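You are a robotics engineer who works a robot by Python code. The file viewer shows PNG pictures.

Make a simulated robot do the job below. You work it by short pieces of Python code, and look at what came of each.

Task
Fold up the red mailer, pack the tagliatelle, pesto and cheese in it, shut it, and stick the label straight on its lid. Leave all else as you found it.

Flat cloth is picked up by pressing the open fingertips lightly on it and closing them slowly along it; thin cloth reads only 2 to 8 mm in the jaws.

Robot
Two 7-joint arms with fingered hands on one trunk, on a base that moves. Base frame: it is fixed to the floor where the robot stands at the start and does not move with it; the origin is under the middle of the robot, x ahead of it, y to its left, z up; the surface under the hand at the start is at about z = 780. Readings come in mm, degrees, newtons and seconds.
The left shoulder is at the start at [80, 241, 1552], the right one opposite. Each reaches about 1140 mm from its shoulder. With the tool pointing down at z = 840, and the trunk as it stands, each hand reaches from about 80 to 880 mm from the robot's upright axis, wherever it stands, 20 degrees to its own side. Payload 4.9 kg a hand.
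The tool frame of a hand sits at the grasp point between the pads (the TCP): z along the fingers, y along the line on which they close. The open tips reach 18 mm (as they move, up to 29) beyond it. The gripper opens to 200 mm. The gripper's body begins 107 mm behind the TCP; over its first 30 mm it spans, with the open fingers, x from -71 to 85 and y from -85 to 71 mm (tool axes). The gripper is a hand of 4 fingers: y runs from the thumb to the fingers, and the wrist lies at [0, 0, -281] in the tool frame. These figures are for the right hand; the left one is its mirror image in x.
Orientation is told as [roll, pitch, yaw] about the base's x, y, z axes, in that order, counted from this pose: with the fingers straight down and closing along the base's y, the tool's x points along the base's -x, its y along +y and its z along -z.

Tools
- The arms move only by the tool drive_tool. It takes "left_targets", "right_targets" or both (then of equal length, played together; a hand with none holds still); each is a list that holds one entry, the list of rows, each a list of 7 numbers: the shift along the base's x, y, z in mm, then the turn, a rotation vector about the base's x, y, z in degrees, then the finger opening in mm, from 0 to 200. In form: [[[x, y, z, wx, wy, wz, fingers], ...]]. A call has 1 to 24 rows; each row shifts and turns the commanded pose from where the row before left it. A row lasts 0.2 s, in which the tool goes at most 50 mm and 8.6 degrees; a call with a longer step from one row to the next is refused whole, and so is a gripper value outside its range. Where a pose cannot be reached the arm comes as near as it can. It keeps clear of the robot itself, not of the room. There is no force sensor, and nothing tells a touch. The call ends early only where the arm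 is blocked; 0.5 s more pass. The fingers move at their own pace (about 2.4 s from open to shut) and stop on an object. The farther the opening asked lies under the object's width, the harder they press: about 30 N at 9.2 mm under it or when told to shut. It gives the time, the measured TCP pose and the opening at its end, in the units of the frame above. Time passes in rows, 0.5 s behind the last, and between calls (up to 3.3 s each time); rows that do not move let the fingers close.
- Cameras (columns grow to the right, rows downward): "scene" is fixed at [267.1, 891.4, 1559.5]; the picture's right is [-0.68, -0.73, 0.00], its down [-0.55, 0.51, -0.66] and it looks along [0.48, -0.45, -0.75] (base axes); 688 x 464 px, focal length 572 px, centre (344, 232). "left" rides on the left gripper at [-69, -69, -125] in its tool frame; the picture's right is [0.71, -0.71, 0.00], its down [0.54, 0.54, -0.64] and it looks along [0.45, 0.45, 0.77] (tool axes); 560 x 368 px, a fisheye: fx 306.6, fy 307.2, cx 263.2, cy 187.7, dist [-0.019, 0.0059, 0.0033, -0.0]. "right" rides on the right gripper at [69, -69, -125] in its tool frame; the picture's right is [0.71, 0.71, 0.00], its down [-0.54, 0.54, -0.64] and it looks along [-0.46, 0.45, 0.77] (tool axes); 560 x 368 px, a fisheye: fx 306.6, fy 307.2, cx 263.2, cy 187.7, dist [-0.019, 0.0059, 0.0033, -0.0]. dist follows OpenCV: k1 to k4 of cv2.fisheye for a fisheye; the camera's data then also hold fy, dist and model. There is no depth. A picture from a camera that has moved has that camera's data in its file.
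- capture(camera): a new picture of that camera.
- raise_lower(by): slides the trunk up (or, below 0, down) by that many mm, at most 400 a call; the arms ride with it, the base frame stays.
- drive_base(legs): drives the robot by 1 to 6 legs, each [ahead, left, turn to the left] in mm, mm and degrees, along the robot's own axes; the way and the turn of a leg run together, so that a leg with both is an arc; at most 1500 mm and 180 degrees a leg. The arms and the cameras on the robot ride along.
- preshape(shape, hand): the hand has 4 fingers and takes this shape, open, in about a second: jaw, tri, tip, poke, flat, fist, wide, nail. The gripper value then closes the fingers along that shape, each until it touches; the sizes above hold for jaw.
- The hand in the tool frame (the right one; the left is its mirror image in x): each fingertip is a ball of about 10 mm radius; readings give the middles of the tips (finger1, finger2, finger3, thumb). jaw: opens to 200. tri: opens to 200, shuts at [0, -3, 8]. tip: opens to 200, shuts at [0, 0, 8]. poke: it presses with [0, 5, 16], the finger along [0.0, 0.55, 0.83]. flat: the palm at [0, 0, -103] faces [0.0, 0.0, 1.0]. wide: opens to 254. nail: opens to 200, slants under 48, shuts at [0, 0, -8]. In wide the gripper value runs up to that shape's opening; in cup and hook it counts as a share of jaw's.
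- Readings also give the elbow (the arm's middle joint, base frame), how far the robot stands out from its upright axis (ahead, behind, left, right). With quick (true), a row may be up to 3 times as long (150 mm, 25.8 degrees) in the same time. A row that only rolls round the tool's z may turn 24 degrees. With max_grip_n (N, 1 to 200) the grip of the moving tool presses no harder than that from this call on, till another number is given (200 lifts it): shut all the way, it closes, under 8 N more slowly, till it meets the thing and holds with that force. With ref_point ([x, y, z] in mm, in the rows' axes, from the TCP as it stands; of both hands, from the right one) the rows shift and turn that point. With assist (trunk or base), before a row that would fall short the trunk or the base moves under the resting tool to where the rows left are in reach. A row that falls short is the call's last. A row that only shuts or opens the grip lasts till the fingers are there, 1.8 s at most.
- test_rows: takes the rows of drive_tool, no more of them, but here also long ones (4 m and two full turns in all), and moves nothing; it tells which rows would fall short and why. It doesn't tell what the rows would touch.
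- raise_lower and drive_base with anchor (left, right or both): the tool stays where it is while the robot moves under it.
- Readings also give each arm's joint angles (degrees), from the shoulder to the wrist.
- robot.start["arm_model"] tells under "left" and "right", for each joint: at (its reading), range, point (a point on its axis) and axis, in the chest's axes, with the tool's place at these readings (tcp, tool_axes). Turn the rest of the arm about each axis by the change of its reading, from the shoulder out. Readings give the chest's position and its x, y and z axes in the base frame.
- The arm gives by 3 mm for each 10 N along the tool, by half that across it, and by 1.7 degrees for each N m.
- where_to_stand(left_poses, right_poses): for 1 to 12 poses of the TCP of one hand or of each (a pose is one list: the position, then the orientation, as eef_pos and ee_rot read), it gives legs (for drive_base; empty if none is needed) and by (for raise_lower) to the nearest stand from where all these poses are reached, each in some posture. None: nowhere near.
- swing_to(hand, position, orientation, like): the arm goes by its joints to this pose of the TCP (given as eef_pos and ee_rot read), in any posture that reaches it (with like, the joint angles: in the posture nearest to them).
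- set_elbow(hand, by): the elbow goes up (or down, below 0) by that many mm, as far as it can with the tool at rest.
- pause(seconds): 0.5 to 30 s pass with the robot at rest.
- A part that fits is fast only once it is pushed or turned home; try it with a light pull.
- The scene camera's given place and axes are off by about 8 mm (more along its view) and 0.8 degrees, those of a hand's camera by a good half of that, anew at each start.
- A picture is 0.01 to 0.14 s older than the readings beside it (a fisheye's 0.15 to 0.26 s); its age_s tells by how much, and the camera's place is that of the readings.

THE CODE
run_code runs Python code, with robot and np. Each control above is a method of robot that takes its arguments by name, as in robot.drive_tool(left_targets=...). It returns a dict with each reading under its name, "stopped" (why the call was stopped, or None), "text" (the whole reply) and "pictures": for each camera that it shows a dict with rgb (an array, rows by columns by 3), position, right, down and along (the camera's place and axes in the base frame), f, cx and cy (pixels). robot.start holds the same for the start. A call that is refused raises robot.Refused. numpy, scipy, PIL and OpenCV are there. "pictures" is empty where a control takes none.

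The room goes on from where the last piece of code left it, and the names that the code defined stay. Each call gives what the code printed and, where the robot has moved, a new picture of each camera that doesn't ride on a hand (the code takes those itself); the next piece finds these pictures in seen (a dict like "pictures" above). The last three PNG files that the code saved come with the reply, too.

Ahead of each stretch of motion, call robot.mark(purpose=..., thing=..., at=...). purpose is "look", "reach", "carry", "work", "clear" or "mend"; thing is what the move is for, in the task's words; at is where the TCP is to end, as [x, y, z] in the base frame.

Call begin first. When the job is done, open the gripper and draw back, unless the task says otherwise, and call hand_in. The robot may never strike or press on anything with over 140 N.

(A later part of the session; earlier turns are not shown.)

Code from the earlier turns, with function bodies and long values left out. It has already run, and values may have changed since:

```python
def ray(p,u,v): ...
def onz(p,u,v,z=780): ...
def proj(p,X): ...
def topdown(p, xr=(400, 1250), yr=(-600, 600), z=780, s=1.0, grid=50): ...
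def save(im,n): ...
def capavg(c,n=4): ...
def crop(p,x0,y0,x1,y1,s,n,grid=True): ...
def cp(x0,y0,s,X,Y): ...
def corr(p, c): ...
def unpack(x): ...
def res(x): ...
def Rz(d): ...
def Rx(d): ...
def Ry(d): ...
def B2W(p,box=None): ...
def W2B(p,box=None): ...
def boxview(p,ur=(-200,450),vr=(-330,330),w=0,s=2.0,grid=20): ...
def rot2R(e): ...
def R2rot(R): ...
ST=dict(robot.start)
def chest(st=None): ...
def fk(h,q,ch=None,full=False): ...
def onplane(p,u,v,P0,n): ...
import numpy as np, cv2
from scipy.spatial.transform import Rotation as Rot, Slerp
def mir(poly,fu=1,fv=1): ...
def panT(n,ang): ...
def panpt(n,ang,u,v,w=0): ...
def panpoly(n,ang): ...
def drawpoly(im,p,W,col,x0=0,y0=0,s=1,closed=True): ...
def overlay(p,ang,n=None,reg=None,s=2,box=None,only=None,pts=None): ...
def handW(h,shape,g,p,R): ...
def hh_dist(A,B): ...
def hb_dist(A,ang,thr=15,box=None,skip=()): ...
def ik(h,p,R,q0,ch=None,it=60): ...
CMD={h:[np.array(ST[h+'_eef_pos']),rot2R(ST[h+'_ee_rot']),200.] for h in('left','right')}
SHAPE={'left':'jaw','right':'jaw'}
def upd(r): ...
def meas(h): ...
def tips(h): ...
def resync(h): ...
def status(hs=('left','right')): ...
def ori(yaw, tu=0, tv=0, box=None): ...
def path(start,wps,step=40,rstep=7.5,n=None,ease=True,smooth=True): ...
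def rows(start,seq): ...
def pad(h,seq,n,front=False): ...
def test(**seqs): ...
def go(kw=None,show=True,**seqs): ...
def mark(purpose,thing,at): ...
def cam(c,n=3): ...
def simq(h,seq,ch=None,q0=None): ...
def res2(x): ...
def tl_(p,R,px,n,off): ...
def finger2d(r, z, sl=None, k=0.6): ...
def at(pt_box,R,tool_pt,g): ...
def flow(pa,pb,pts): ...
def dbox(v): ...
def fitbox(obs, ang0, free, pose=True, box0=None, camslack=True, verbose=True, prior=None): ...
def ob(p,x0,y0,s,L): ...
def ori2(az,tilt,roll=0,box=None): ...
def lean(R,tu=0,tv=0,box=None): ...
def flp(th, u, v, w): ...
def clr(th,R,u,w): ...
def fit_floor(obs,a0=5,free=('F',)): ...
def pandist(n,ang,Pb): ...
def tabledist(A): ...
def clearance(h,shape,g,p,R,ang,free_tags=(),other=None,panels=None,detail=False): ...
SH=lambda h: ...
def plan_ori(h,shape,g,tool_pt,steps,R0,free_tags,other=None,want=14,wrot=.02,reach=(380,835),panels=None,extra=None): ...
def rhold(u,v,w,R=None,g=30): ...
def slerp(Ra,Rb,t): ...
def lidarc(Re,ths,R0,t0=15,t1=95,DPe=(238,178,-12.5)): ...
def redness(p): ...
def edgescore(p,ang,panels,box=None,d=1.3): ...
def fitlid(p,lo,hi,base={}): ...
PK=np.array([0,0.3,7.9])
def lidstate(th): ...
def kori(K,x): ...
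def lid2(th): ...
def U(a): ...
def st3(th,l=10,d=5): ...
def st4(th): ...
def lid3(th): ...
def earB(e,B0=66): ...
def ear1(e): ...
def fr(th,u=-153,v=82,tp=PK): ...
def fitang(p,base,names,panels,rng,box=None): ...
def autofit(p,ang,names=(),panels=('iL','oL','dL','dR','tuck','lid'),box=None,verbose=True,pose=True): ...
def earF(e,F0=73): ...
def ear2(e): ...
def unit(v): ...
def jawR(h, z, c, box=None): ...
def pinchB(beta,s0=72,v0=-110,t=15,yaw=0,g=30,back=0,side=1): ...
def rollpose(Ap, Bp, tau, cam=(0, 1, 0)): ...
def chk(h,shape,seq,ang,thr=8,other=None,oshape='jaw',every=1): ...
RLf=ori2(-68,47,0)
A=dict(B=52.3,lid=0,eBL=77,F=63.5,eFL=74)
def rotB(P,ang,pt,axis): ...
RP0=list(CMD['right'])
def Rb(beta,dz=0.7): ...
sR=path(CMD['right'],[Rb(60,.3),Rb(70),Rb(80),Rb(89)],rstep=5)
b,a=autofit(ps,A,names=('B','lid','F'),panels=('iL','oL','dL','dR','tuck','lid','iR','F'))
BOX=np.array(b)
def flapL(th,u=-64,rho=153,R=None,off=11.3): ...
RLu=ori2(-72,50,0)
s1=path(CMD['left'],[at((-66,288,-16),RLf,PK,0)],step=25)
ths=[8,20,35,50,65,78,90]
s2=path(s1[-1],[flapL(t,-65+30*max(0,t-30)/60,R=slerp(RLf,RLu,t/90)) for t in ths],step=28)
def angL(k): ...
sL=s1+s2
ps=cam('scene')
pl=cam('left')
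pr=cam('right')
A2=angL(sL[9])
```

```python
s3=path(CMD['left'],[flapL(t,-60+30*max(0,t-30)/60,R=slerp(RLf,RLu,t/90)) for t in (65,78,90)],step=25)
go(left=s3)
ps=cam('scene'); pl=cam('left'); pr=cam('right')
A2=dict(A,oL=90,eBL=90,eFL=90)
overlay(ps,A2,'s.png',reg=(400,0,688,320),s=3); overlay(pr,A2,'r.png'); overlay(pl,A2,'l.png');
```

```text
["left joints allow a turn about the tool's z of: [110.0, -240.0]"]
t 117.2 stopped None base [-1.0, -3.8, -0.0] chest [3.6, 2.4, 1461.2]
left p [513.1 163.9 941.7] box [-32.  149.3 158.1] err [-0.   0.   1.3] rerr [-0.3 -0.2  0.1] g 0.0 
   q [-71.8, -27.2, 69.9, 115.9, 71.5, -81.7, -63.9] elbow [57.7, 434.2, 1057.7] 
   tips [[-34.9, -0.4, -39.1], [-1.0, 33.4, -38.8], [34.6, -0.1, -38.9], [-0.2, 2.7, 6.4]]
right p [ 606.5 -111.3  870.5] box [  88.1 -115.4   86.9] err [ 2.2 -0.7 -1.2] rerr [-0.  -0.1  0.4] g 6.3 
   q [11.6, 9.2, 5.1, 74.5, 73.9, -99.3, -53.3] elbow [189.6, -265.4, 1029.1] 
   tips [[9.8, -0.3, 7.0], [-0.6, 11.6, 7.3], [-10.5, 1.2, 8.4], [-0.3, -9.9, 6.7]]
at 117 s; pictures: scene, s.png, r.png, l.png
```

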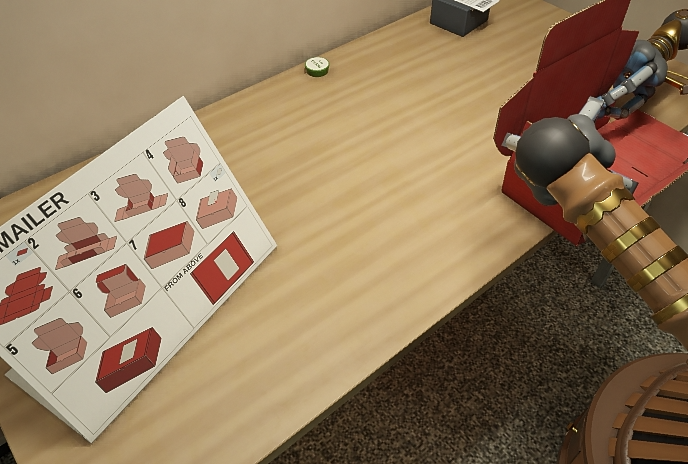

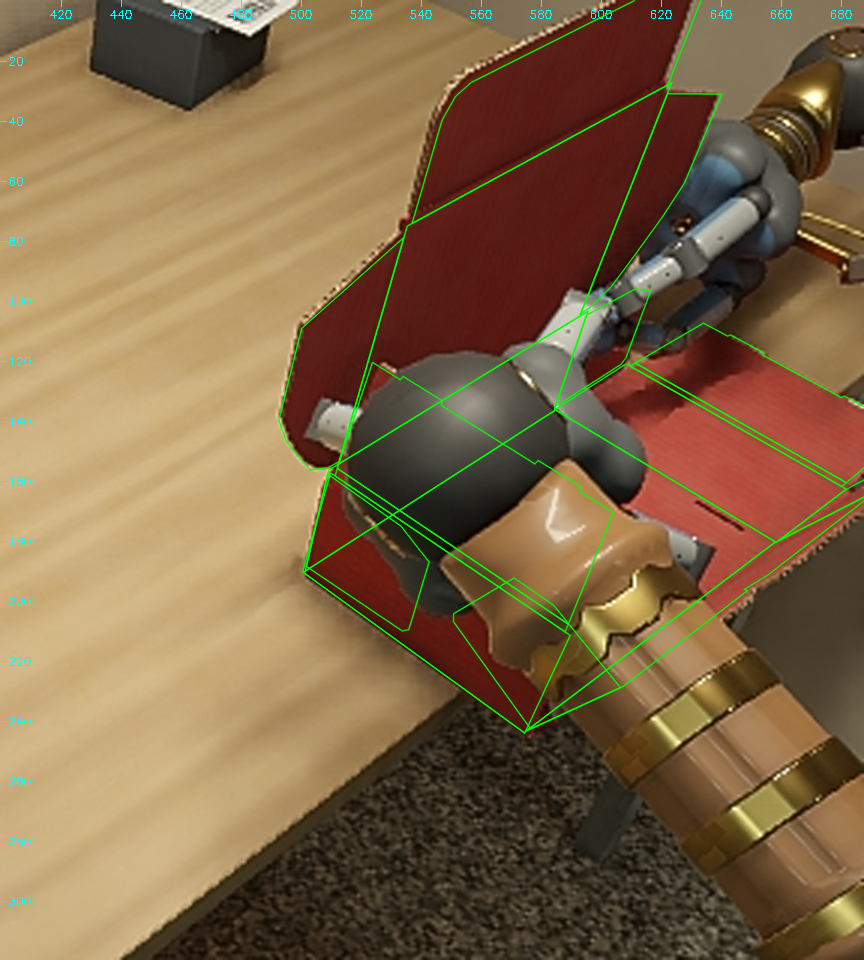

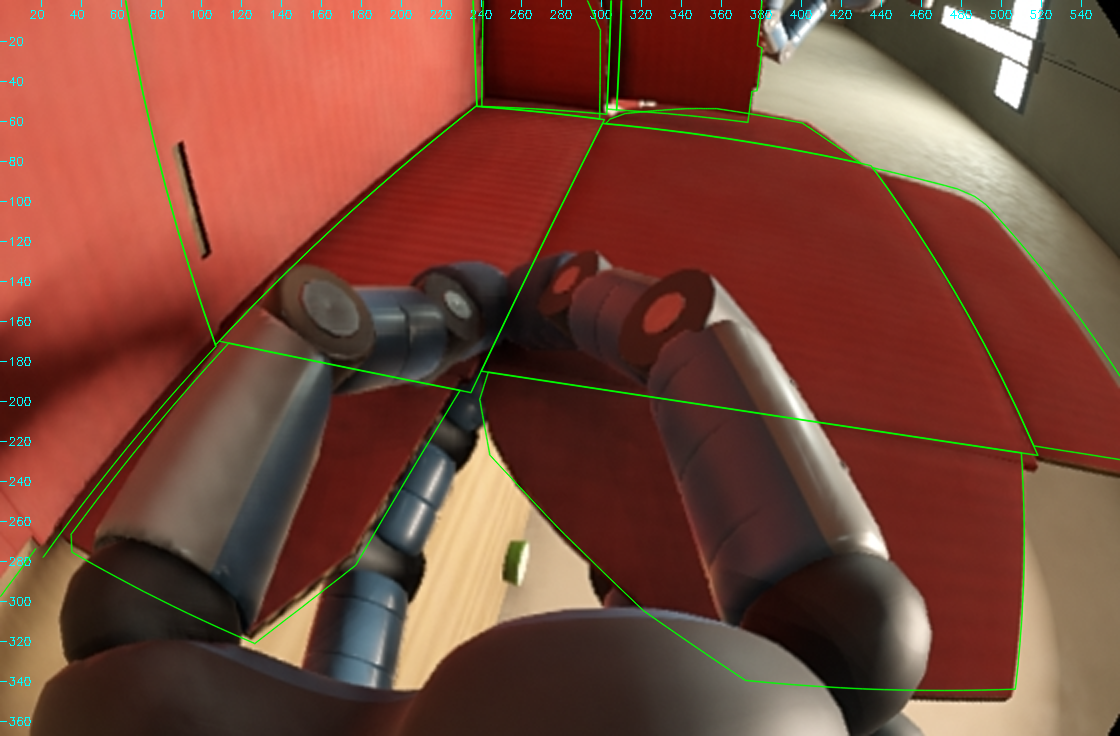

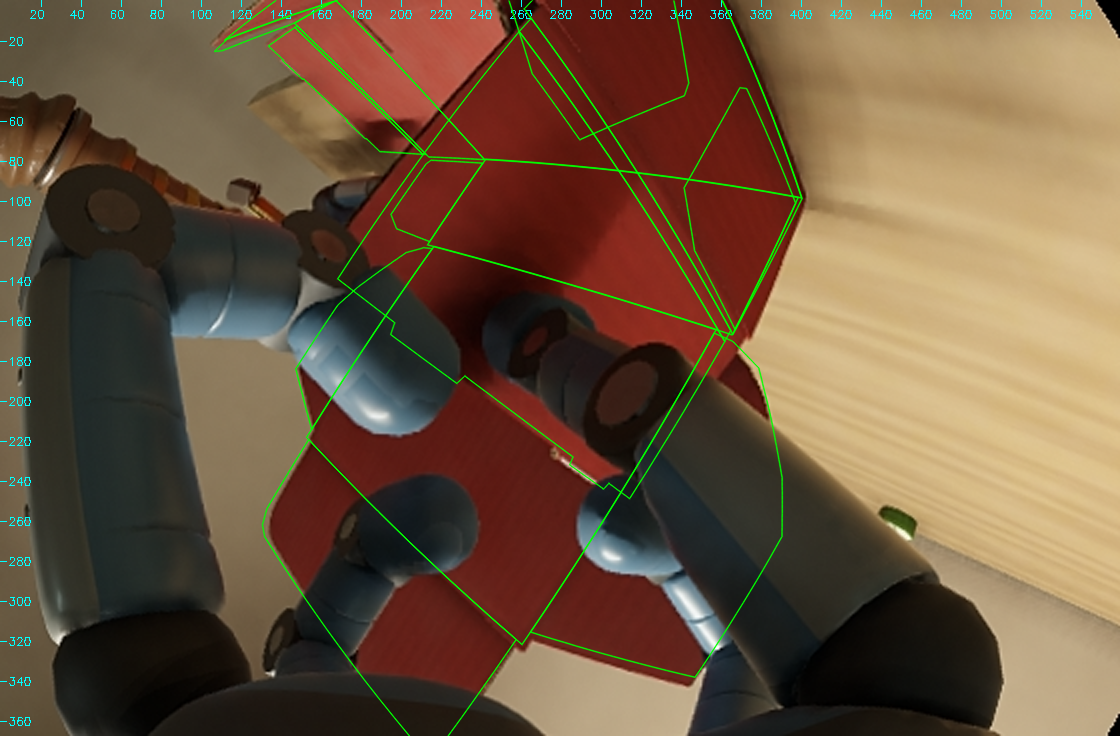

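```python
def preL(ga,u=-28,rho=60,R=None,off=11.3):
    t=np.radians(ga); return at((u,130-rho*np.sin(t)+off*np.cos(t),87+rho*np.cos(t)+off*np.sin(t)),R,PK,0)
RLv=ori2(-62,36,0)
gs=[12,28,44,60,74]
s4=path(CMD['left'],[preL(g,R=slerp(RLu,RLv,g/74)) for g in gs],step=18)
def angL2(k):
    q=W2B(k[0]+k[1]@PK); g=np.degrees(np.arctan2(130-q[1],q[2]-87))+10.7; return dict(A,oL=90,eBL=90,eFL=90,sL=g/2,iL=g/2)
chk('left','poke',s4,lambda i:angL2(s4[i]),thr=20,other=[CMD['right']]); print(simq('left',s4)[::2].round())
go(left=s4)
ps=cam('scene'); pl=cam('left'); pr=cam('right')
A2=angL2(s4[-1])
overlay(ps,A2,'s.png',reg=(400,0,688,320),s=3); overlay(pr,A2,'r.png'); overlay(pl,A2,'l.png');
```

```text
0 [-31. 141. 155.] 0 {'iL': (-4.1, 37)} tab 145 37 (248.7, 37, 7)
1 [-30. 125. 152.] 0 {'iL': (-3.7, 37)} tab 142 37 (233.1, 37, 7)
2 [-30. 109. 148.] 0 {'iL': (-2.7, 37)} tab 137 37 (218.3, 37, 7)
3 [-30.  95. 139.] 0 {'iL': (-1.8, 37)} tab 128 37 (204.3, 37, 7)
4 [-30.  83. 126.] 0 {'iL': (-1.0, 37)} tab 115 37 (191.2, 11, 2)
5 [-30.  80. 121.] 0 {'iL': (-0.7, 37)} tab 109 37 (184.6, 11, 2)
[[-74. -26.  70. 116.  69. -82. -62.   0.]
 [-74. -25.  65. 120.  58. -80. -51.   0.]
 [-76. -24.  60. 121.  47. -80. -42.   0.]]
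["left joints allow a turn about the tool's z of: [160.0, -230.0]"]
t 119.0 stopped None base [-1.0, -3.8, -0.0] chest [3.9, 0.7, 1461.7]
left p [507.4  94.1 904.7] box [-30.8  79.2 121.1] err [-0.5 -0.5  0.5] rerr [-0.3 -0.6 -0.2] g 0.0 
   q [-73.8, -24.1, 57.6, 122.4, 45.0, -79.8, -41.0] elbow [67.6, 406.7, 1046.9] 
   tips [[-34.9, -0.4, -39.1], [-1.0, 33.4, -38.8], [34.6, -0.1, -38.9], [-0.7, 0.7, 7.9]]
right p [ 606.2 -112.2  869.3] box [  87.8 -116.3   85.7] err [ 1.9 -1.6 -2.4] rerr [-0.  -0.1  0.3] g 6.3 
   q [11.7, 9.2, 5.2, 74.5, 73.8, -99.3, -53.3] elbow [190.8, -264.1, 1029.0] 
   tips [[9.8, -0.3, 7.0], [-1.0, 11.0, 6.5], [-10.5, 1.2, 8.4], [-0.3, -9.9, 6.7]]
at 119 s; pictures: scene, s.png, r.png, l.png
```

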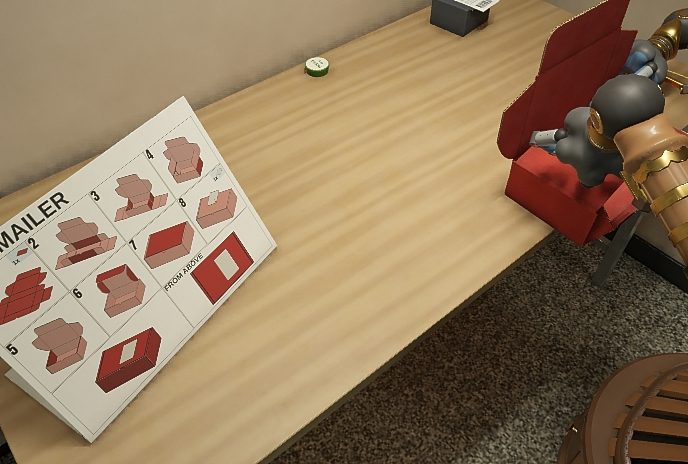

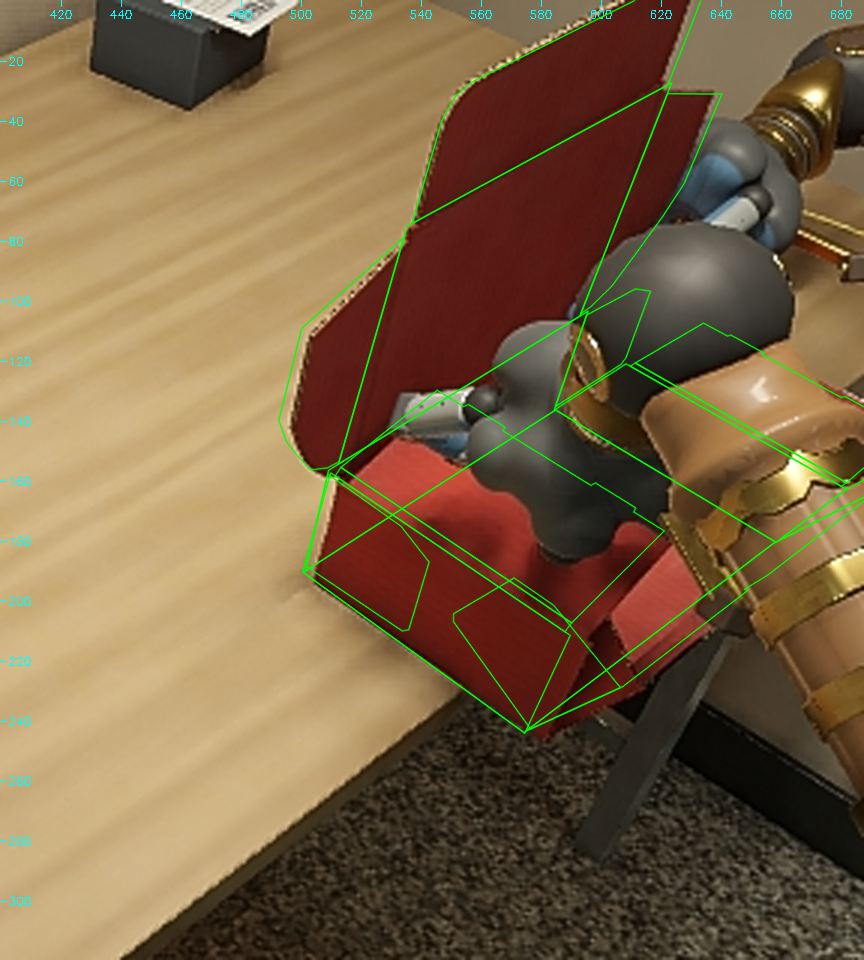

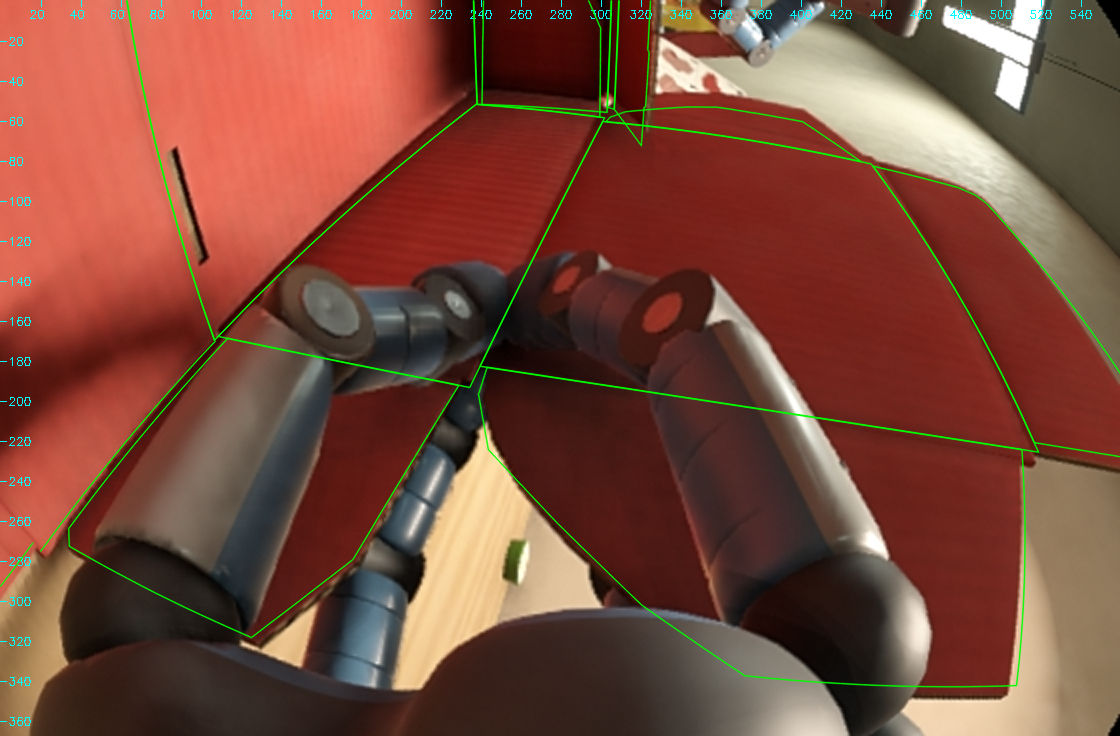

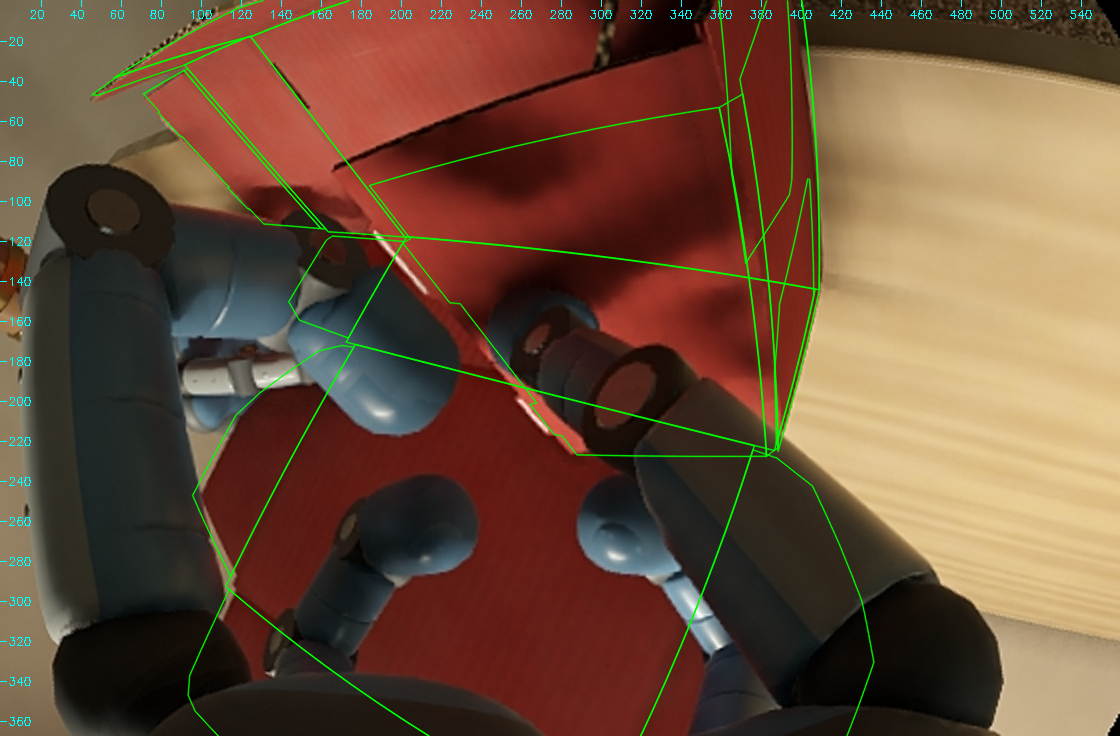

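```python
K0=rollpose((-55,205,112),(225,45),28,'front')
Kp=[B2W((-85,268,118)),K0[1],0]
print(W2B(K0[0]),K0[2])
Rc=CMD['left'][1]
wl=[at((-30,112,140),slerp(Rc,K0[1],.2),PK,0),at((-38,165,135),slerp(Rc,K0[1],.5),PK,0),at((-55,215,125),slerp(Rc,K0[1],.8),PK,0),Kp]
sL=path(CMD['left'],wl,step=30)
Arest=dict(A,oL=50,sL=20,iL=20)
chk('left','poke',sL,Arest,thr=15); chk('left','jaw',[[Kp[0],Kp[1],200]],Arest,thr=30); print(simq('left',sL)[::2].round()); test(left=sL);
```

```text
[-89.62 206.04  75.83] 78.88377015466187
0 [-31.  92. 132.] 0 {} tab 121 37 
1 [-32. 116. 145.] 0 {'iL': (8.1, 21)} tab 135 37 
2 [-35. 140. 144.] 0 {'iL': (-6.0, 30)} tab 134 37 
3 [-40. 164. 140.] 0 {'iL': (-11.4, 31)} tab 131 37 
4 [-45. 187. 136.] 0 {'iL': (-10.0, 32)} tab 123 21 
5 [-53. 209. 131.] 0 {'iL': (2.6, 37)} tab 108 20 
6 [-64. 233. 125.] 0 {} tab 92 20 
7 [-78. 258. 120.] 0 {} tab 77 20 
8 [-85. 268. 118.] 0 {} tab 72 20 
0 [-85. 268. 118.] 200 {} tab 44 27 
[[-73. -24.  60. 122.  49. -81. -41.   0.]
 [-65. -26.  62. 118.  65. -78. -45.   0.]
 [-57. -27.  62. 110.  80. -76. -50.   0.]
 [-51. -27.  63. 101.  93. -78. -55.   0.]
 [-48. -27.  64.  96. 101. -81. -57.   0.]]
every row is in reach
left fingertips at the last pose, as now bent (base frame): [[432.0, 305.0, 932.0], [477.0, 323.0, 938.0], [479.0, 337.0, 892.0], [475.0, 279.0, 901.0]]
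at 119 s; pictures: scene
```

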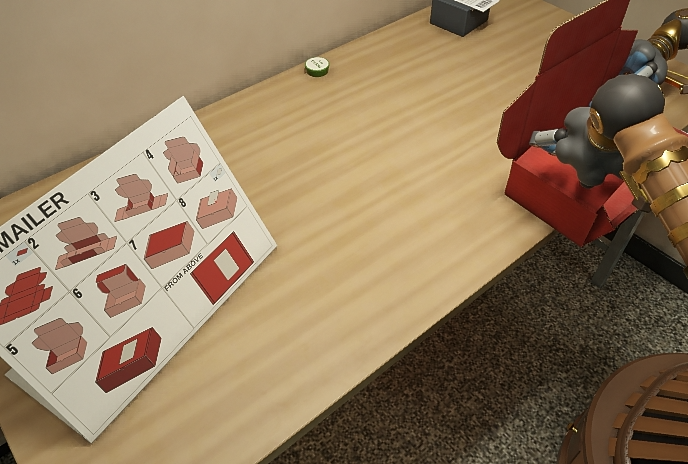

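```python
mark('reach','left side wall of the mailer',K0[0])
go(left=sL,show=False)
r=upd(robot.preshape(shape='jaw',hand='left')); SHAPE['left']='jaw'; CMD['left'][2]=200.; status()
ps=cam('scene'); pl=cam('left'); pr=cam('right')
overlay(ps,Arest,'s.png',reg=(400,0,688,320),s=3); overlay(pr,Arest,'r.png'); overlay(pl,Arest,'l.png');
```

```text
["left joints allow a turn about the tool's z of: [110.0, -260.0]"]
t 122.2 stopped None base [-1.0, -3.8, -0.0] chest [3.4, 1.0, 1460.9]
left p [469.2 285.6 902.3] box [-87.6 266.  118.7] err [-2.8 -1.7  0.7] rerr [-0.  -0.3  0.1] g 191.0 
   q [-46.9, -28.2, 62.4, 96.6, 101.4, -80.6, -58.0] elbow [-27.0, 408.0, 1060.1] 
   tips [[-108.1, -0.3, 9.3], [-0.3, 106.8, 8.7], [107.2, 0.4, 9.8], [-0.1, -108.0, 8.9]]
right p [ 606.4 -109.7  870.6] box [  87.8 -113.8   87. ] err [ 2.1  0.9 -1.1] rerr [-0.  -0.1  0.3] g 6.3 
   q [11.7, 9.3, 5.1, 74.3, 73.8, -99.3, -53.4] elbow [190.0, -269.1, 1027.2] 
   tips [[9.8, -0.3, 7.0], [-1.0, 11.0, 6.5], [-11.1, 1.3, 6.4], [-0.3, -9.9, 6.7]]
at 122 s; pictures: scene, s.png, r.png, l.png
```

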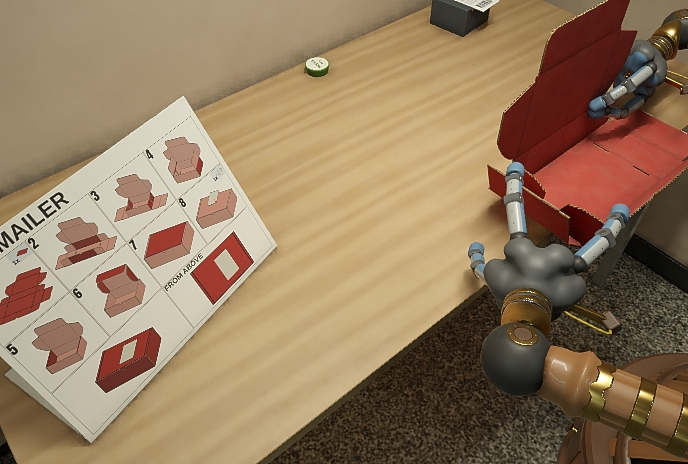

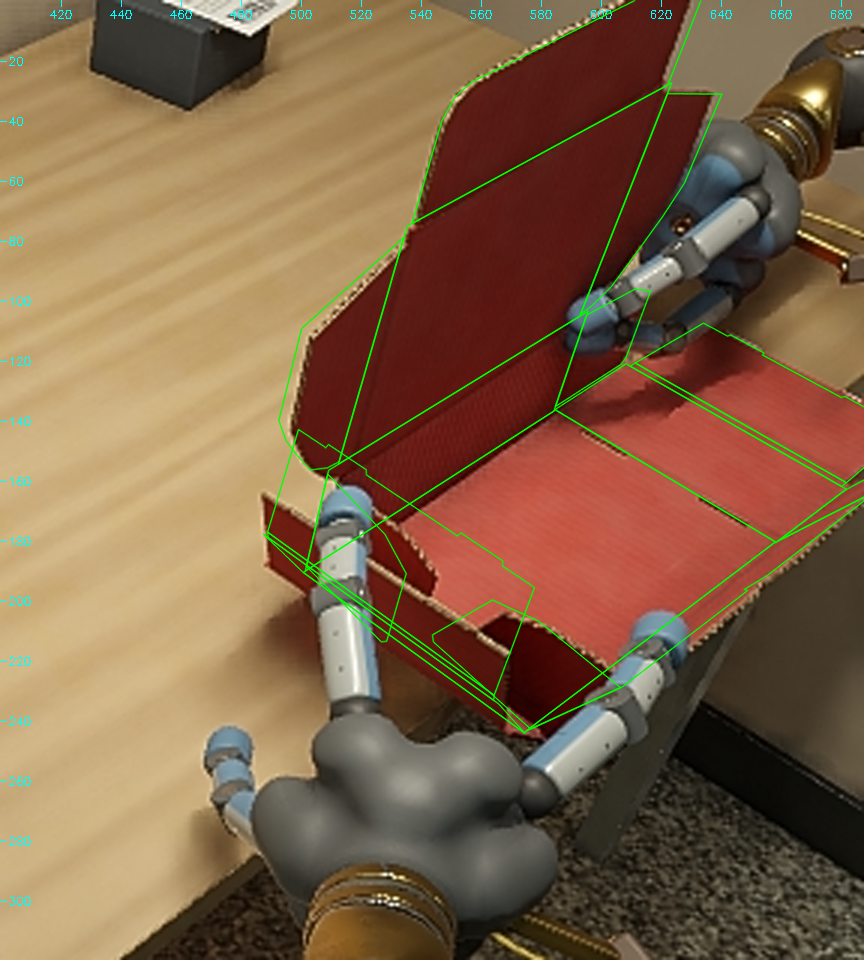

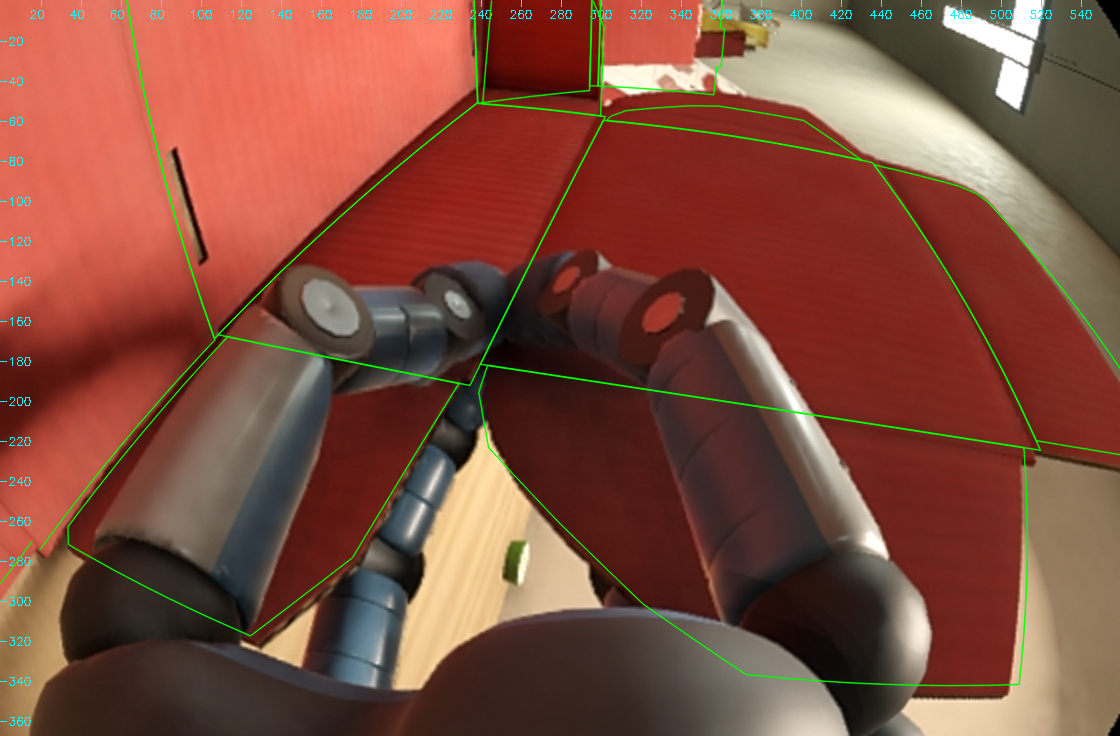

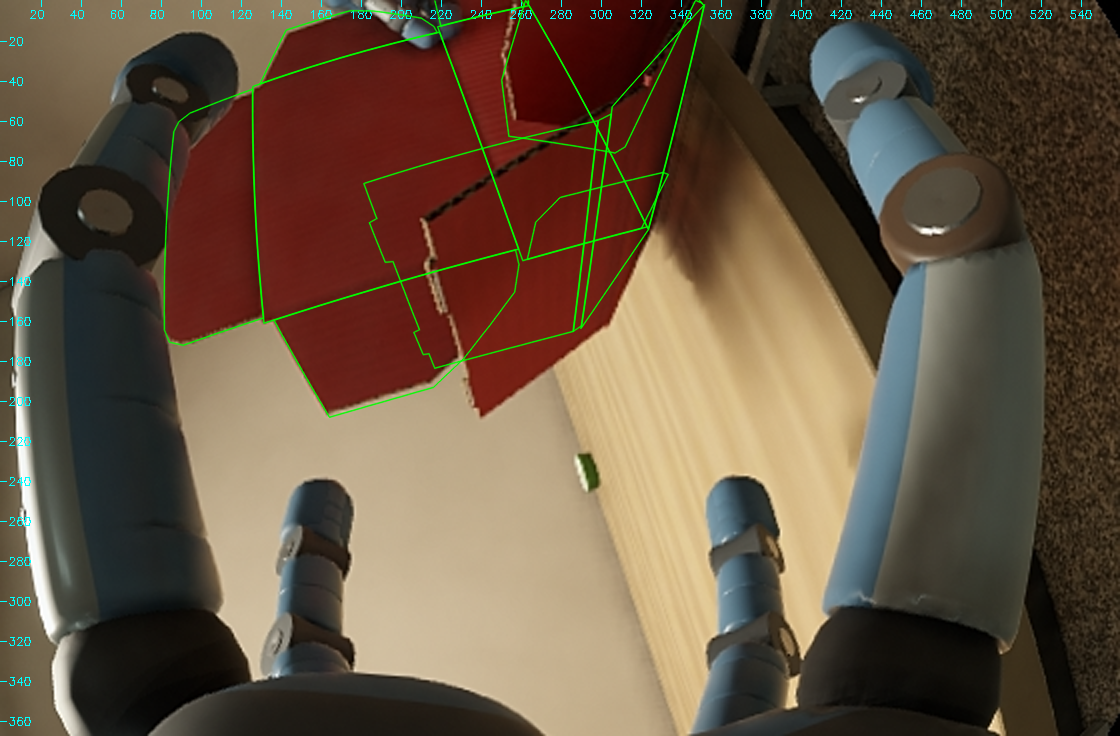

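```python
obs=ob(pl,0,0,2,[('iL',(-80,303,-1),423,218),('iL',(80,303,-2),481,415),('oL',(86.5,216,-2),609,322),('dL',(304,195,-1),330,416),('dL',(241,195,-1),433,380),('lid',(337,121,0),264,318)])\
 +ob(ps,400,0,3,[('iL',(80,303,-1),262,493),('oL',(86.5,216,-2),267,567),('iL',(-80,303,-1),510,652),('dL',(304,195,-1),311,334),('dR',(330,-121,0),666,92),('dR',(304,-195,0),707,94),('floor',(-86,132,0),538,733),('floor',(45,-126.5,0),606,446)])\
 +ob(pr,0,0,2,[('floor',(86,130,0),475,91),('dR',(304,-195,0),1007,694),('floor',(60,-126.5,0),203,262),('floor',(31,-126.5,0),175,149),('B',(169,130,0),600,104)])
b,a=fitbox(obs,dict(Arest,oL=40,sL=12,iL=12),['oL','iL','B','lid']); print(b,a)
BOX=np.array(b); Arest.update({k:float(a[k]) for k in ('oL','iL','sL','B','lid')})
overlay(ps,Arest,'s.png',reg=(400,0,688,320),s=3); overlay(pl,Arest,'l.png');
```

```text
box [523.48  10.24 783.6   -3.73] {'oL': (np.float64(41.3), np.float64(0.5)), 'iL': (np.float64(16.9), np.float64(1.2)), 'B': (np.float64(85.3), np.float64(1.0)), 'lid': (np.float64(3.8), np.float64(1.6))} sd [0.47 0.54 0.11] rms 1.63 max 5.5
[523.48  10.24 783.6   -3.73] {'B': np.float64(85.30883679956521), 'lid': np.float64(3.803198026680061), 'eBL': 77, 'F': 62.58117196643107, 'eFL': 74, 'oL': np.float64(41.311670170498225), 'sL': 12, 'iL': np.float64(16.856079215896806)}
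at 122 s; pictures: s.png, l.png
```

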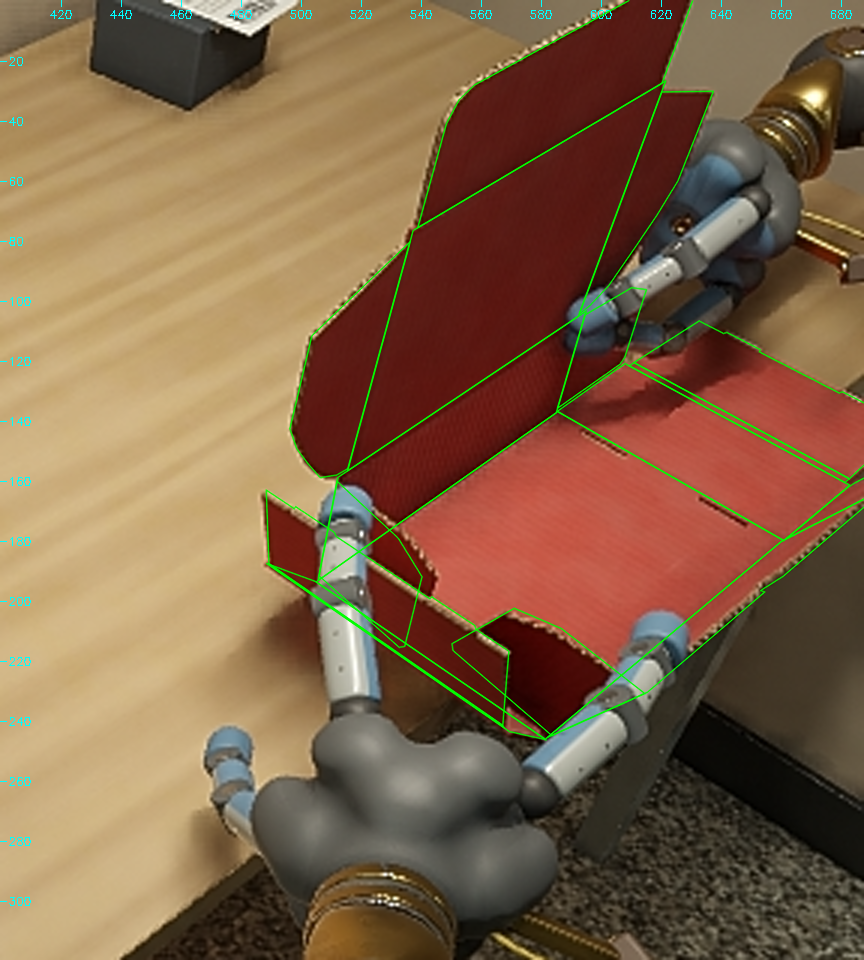

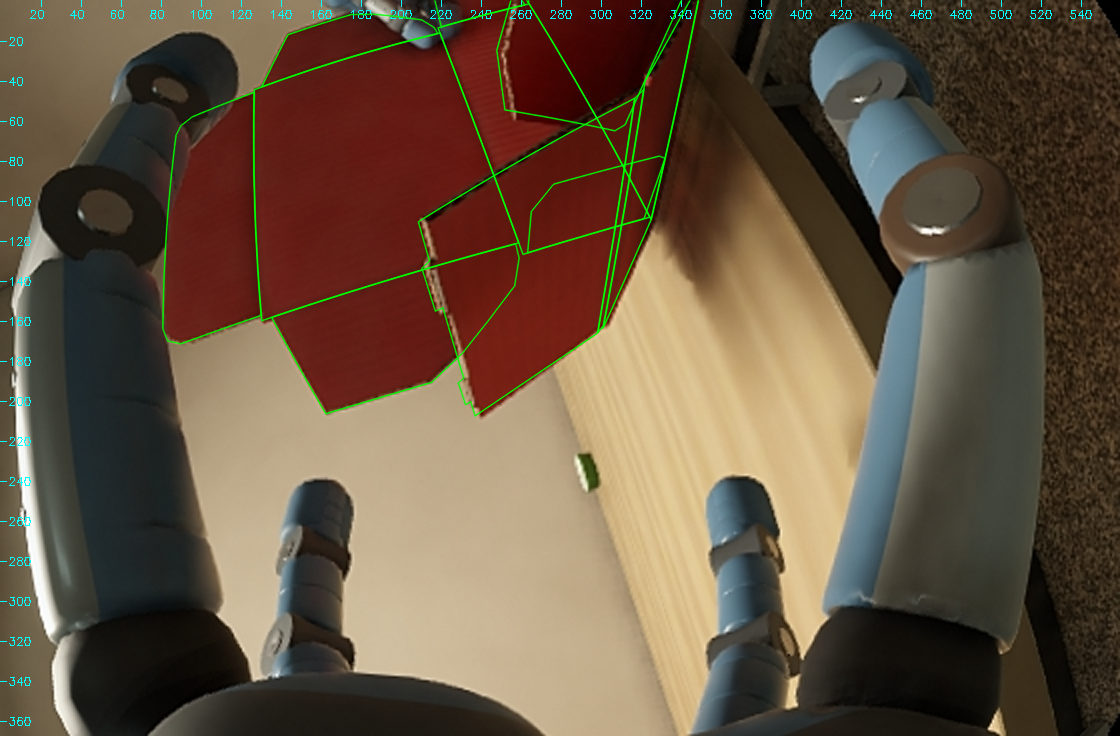

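```python
def roll2(uC,Avw,Bvw,tau,h='left',cam='front'):
    # C: front-inner tip (u given), A: back-inner tip (v,w), B: back-outer tip (v,w); v given for the left side
    sg=1 if h=='left' else -1; ta=np.radians(tau); e2=np.array([np.cos(ta),0,np.sin(ta)])
    dv,dw=sg*(Avw[0]-Bvw[0]),Avw[1]-Bvw[1]; D_=np.array([-np.tan(ta)*dw,dv,dw]); d=np.linalg.norm(D_); e1=D_/d
    Ap=np.array([uC+d*e2[0],sg*Avw[0],Avw[1]]); z=-sg*np.cross(e1,e2); c=Ap-d/2*(e1+e2)
    R=jawR(h,z,{'out':-e1,'in':e1,'front':-e2,'back':e2}[cam])
    return [B2W(c)-R@np.array([0,0,8.]),R,2*(d/np.sqrt(2)-10)]
def tipsof(h,k):
    Hh=handW(h,'jaw',k[2],k[0],k[1]); return W2B(Hh[np.isin(Hh[:,4],(7,17,27,37)),:3])
def quant(seq,g0):
    o=[];g=g0
    for i,(p,R,x) in enumerate(seq):
        if abs(x-g)>=3.2: g=float(x)
        o.append([p,R,g])
    return o
KK=[roll2(-132,(242,101),(264,35),30),roll2(-132,(200,110),(220,42),33),roll2(-132,(160,116),(181,47),36),roll2(-128,(122,114),(153,51),36),roll2(-110,(104,109),(147,54),36),roll2(-102,(92,101),(144,56),35),
    roll2(-101,(85,68),(143,58),18),roll2(-100,(95,52),(143,52),8),roll2(-99.5,(115.3,48),(142.7,48),2)]
ST_=[(41,29,64),(50,37,64),(63,48,64),(80,65,66),(85,76,80),(88,86,87),(90,125,87),(90,150,87),(90,180,87)]
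q=ST['left_joint angles']; prev=CMD['left']
for k,(al,be,F_) in zip(KK,ST_):
    a=dict(Arest,oL=al,sL=be/2,iL=be/2,F=F_,eBL=max(77,al),eFL=max(74,al)); q=simq('left',path(prev,[k],n=8),q0=q[:7])[-1]; prev=k
    Hh=handW('left','jaw',k[2],k[0],k[1])
    print(round(k[2]),tipsof('left',k).round().tolist(),hb_dist(Hh,a,8),'tab',tabledist(Hh).min().round(),q.round(),hh_dist(Hh,handW('right','jaw',6,*CMD['right'][:2]))[0])
```

```text
92 [[-132.0, 242.0, 61.0], [-63.0, 242.0, 101.0], [-25.0, 264.0, 35.0], [-94.0, 264.0, -5.0]] {} tab 27.0 [-76. -26.  82.  75. 101. -95. -95.   0.] 355.4
98 [[-132.0, 200.0, 65.0], [-62.0, 200.0, 110.0], [-18.0, 220.0, 42.0], [-88.0, 220.0, -3.0]] {'iL': (-2.7, 17)} tab 31.0 [-73. -23.  79.  77. 100. -94. -96.   0.] 316.7
104 [[-132.0, 160.0, 64.0], [-61.0, 160.0, 116.0], [-11.0, 181.0, 47.0], [-82.0, 181.0, -5.0]] {'iL': (-9.6, 17)} tab 30.0 [-68. -21.  72.  81.  98. -91. -97.   0.] 280.8
99 [[-128.0, 122.0, 65.0], [-60.0, 122.0, 114.0], [-15.0, 153.0, 51.0], [-82.0, 153.0, 2.0]] {'F': (-0.6, 7), 'eFL': (-1.2, 27), 'oL': (-0.6, 27), 'iL': (-4.3, 17)} tab 42.0 [-57. -24.  57.  92.  94. -80. -91.   0.] 247.4
94 [[-110.0, 104.0, 62.0], [-45.0, 104.0, 109.0], [-5.0, 147.0, 54.0], [-70.0, 147.0, 7.0]] {'floor': (5.8, 37), 'F': (0.6, 7), 'eFL': (1.2, 27), 'eBL': (5.7, 27), 'oL': (-2.1, 27), 'iL': (-3.6, 17)} tab 30.0 [-53. -27.  50. 102.  85. -68. -82.   0.] 223.7
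87 [[-102.0, 92.0, 58.0], [-40.0, 92.0, 101.0], [-9.0, 144.0, 56.0], [-70.0, 144.0, 13.0]] {'floor': (7.3, 37), 'F': (0.1, 7), 'eFL': (-1.4, 27), 'oL': (-2.6, 27), 'iL': (-4.4, 17)} tab 32.0 [-51. -31.  42. 111.  71. -59. -69.   0.] 210.9
63 [[-101.0, 85.0, 50.0], [-45.0, 85.0, 68.0], [-41.0, 143.0, 58.0], [-98.0, 143.0, 40.0]] {'F': (0.2, 7), 'eFL': (0.8, 27), 'oL': (-1.2, 27), 'iL': (-3.7, 17)} tab 51.0 [-54. -23.  32. 126.  14. -85. -22.   0.] 195.3
48 [[-100.0, 95.0, 45.0], [-52.0, 95.0, 52.0], [-52.0, 143.0, 52.0], [-100.0, 143.0, 45.0]] {'F': (-0.7, 7), 'eFL': (0.6, 27), 'oL': (-1.4, 27), 'iL': (-2.1, 17)} tab 48.0 [ -58.  -14.   34.  122.    5. -102.  -22.    0.] 189.5
19 [[-99.0, 116.0, 47.0], [-72.0, 116.0, 48.0], [-72.0, 142.0, 48.0], [-99.0, 142.0, 47.0]] {'F': (-1.6, 7), 'eFL': (0.0, 27), 'oL': (-2.0, 27), 'iL': (-2.0, 17)} tab 55.0 [ -57.  -12.   36.  120.    7. -108.  -25.    0.] 210.7
at 122 s; pictures: none, as the robot has not moved
```

```python
resync('left')
s1=path(CMD['left'],[KK[0]],n=8)
g=191.
for k in s1: g=max(KK[0][2],g-16); k[2]=g
chk('left','jaw',s1,Arest,thr=15)
s2=quant(path(KK[0],KK[1:6],step=20,rstep=5),KK[0][2]); print(len(s2),[round(k[2]) for k in s2])
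for k in s2[8:]: print(tipsof('left',k).round().tolist())
s1=[[k[0],k[1],KK[0][2]] for k in s1]
test(left=s1+s2);
```

```text
0 [-73. 270. 114.] 175 {} tab 49 27 
1 [-74. 269. 104.] 159 {} tab 48 27 
2 [-75. 267.  94.] 143 {} tab 46 27 
3 [-76. 266.  84.] 127 {} tab 44 27 
4 [-77. 264.  74.] 111 {'iL': (11.2, 17)} tab 40 21 
5 [-78. 263.  64.] 95 {'iL': (13.9, 17)} tab 36 21 
6 [-79. 261.  54.] 92 {'iL': (14.6, 17)} tab 30 27 
7 [-80. 261.  50.] 92 {'iL': (14.6, 17)} tab 27 27 
12 [92, 96, 96, 101, 101, 101, 98, 98, 94, 94, 88, 88]
[[-110.0, 104.0, 62.0], [-45.0, 104.0, 109.0], [-5.0, 147.0, 54.0], [-70.0, 147.0, 7.0]]
[[-108.0, 98.0, 60.0], [-42.0, 98.0, 107.0], [-5.0, 146.0, 55.0], [-70.0, 146.0, 8.0]]
[[-103.0, 94.0, 58.0], [-41.0, 94.0, 102.0], [-8.0, 144.0, 56.0], [-70.0, 144.0, 12.0]]
[[-102.0, 92.0, 58.0], [-40.0, 92.0, 101.0], [-8.0, 144.0, 56.0], [-71.0, 144.0, 12.0]]
every row is in reach
left fingertips at the last pose, as now bent (base frame): [[379.0, 85.0, 842.0], [506.0, 77.0, 931.0], [577.0, 179.0, 839.0], [450.0, 187.0, 750.0]]
at 122 s; pictures: scene
```

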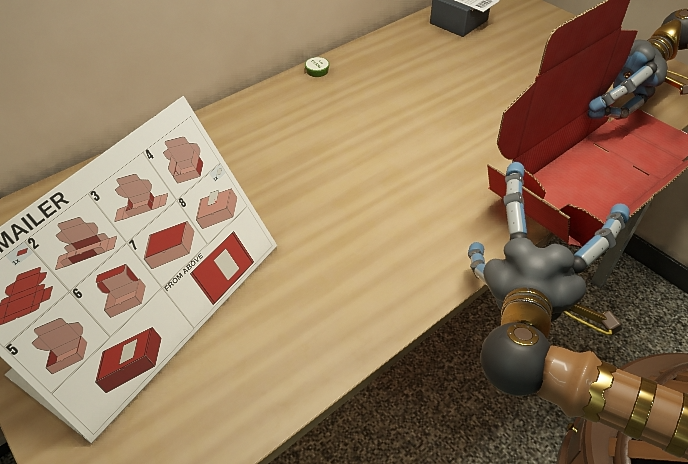

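```python
sL=[[k[0],k[1],96.] for k in s1+s2]; sL[-1][2]=sL[-2][2]=88.
mark('work','left side wall of the mailer',KK[5][0])
go(left=sL)
ps=cam('scene'); pl=cam('left'); pr=cam('right')
A2=dict(Arest,oL=88,sL=43,iL=43,F=87,eBL=88,eFL=88)
print(W2B(tips('left')).round(1))
overlay(ps,A2,'s.png',reg=(440,80,688,300),s=4); overlay(pr,A2,'r.png'); overlay(pl,A2,'l.png');
```

```text
["left joints allow a turn about the tool's z of: [110.0, -250.0]"]
t 126.8 stopped None base [-1.0, -3.8, -0.0] chest [3.1, -0.5, 1461.7]
left p [475.7 137.5 847.2] box [-56.  123.9  63.6] err [ 2.5 -0.1  2.3] rerr [-0.4 -0.2  0.2] g 88.7 
   q [-49.1, -30.7, 41.7, 111.1, 71.7, -59.4, -69.8] elbow [-30.3, 411.8, 1062.6] 
   tips [[-54.6, -1.4, 9.0], [0.6, 53.9, 8.0], [52.4, 0.5, 7.1], [-0.6, -54.3, 7.6]]
right p [ 607.5 -114.1  871.2] box [  91.9 -118.6   87.6] err [ 3.2 -3.5 -0.5] rerr [-0.  -0.3  0.3] g 5.6 
   q [11.8, 9.4, 5.2, 74.2, 73.8, -99.3, -53.6] elbow [189.7, -266.2, 1028.1] 
   tips [[10.9, -1.5, 6.9], [0.9, 10.5, 7.2], [-11.1, 1.3, 6.4], [-0.3, -9.9, 6.7]]
[[-100.4   91.3   58.3]
 [ -37.    92.5  103.9]
 [  -7.3  144.    59.2]
 [ -68.8  144.1   14.3]]
at 127 s; pictures: scene, s.png, r.png, l.png
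```

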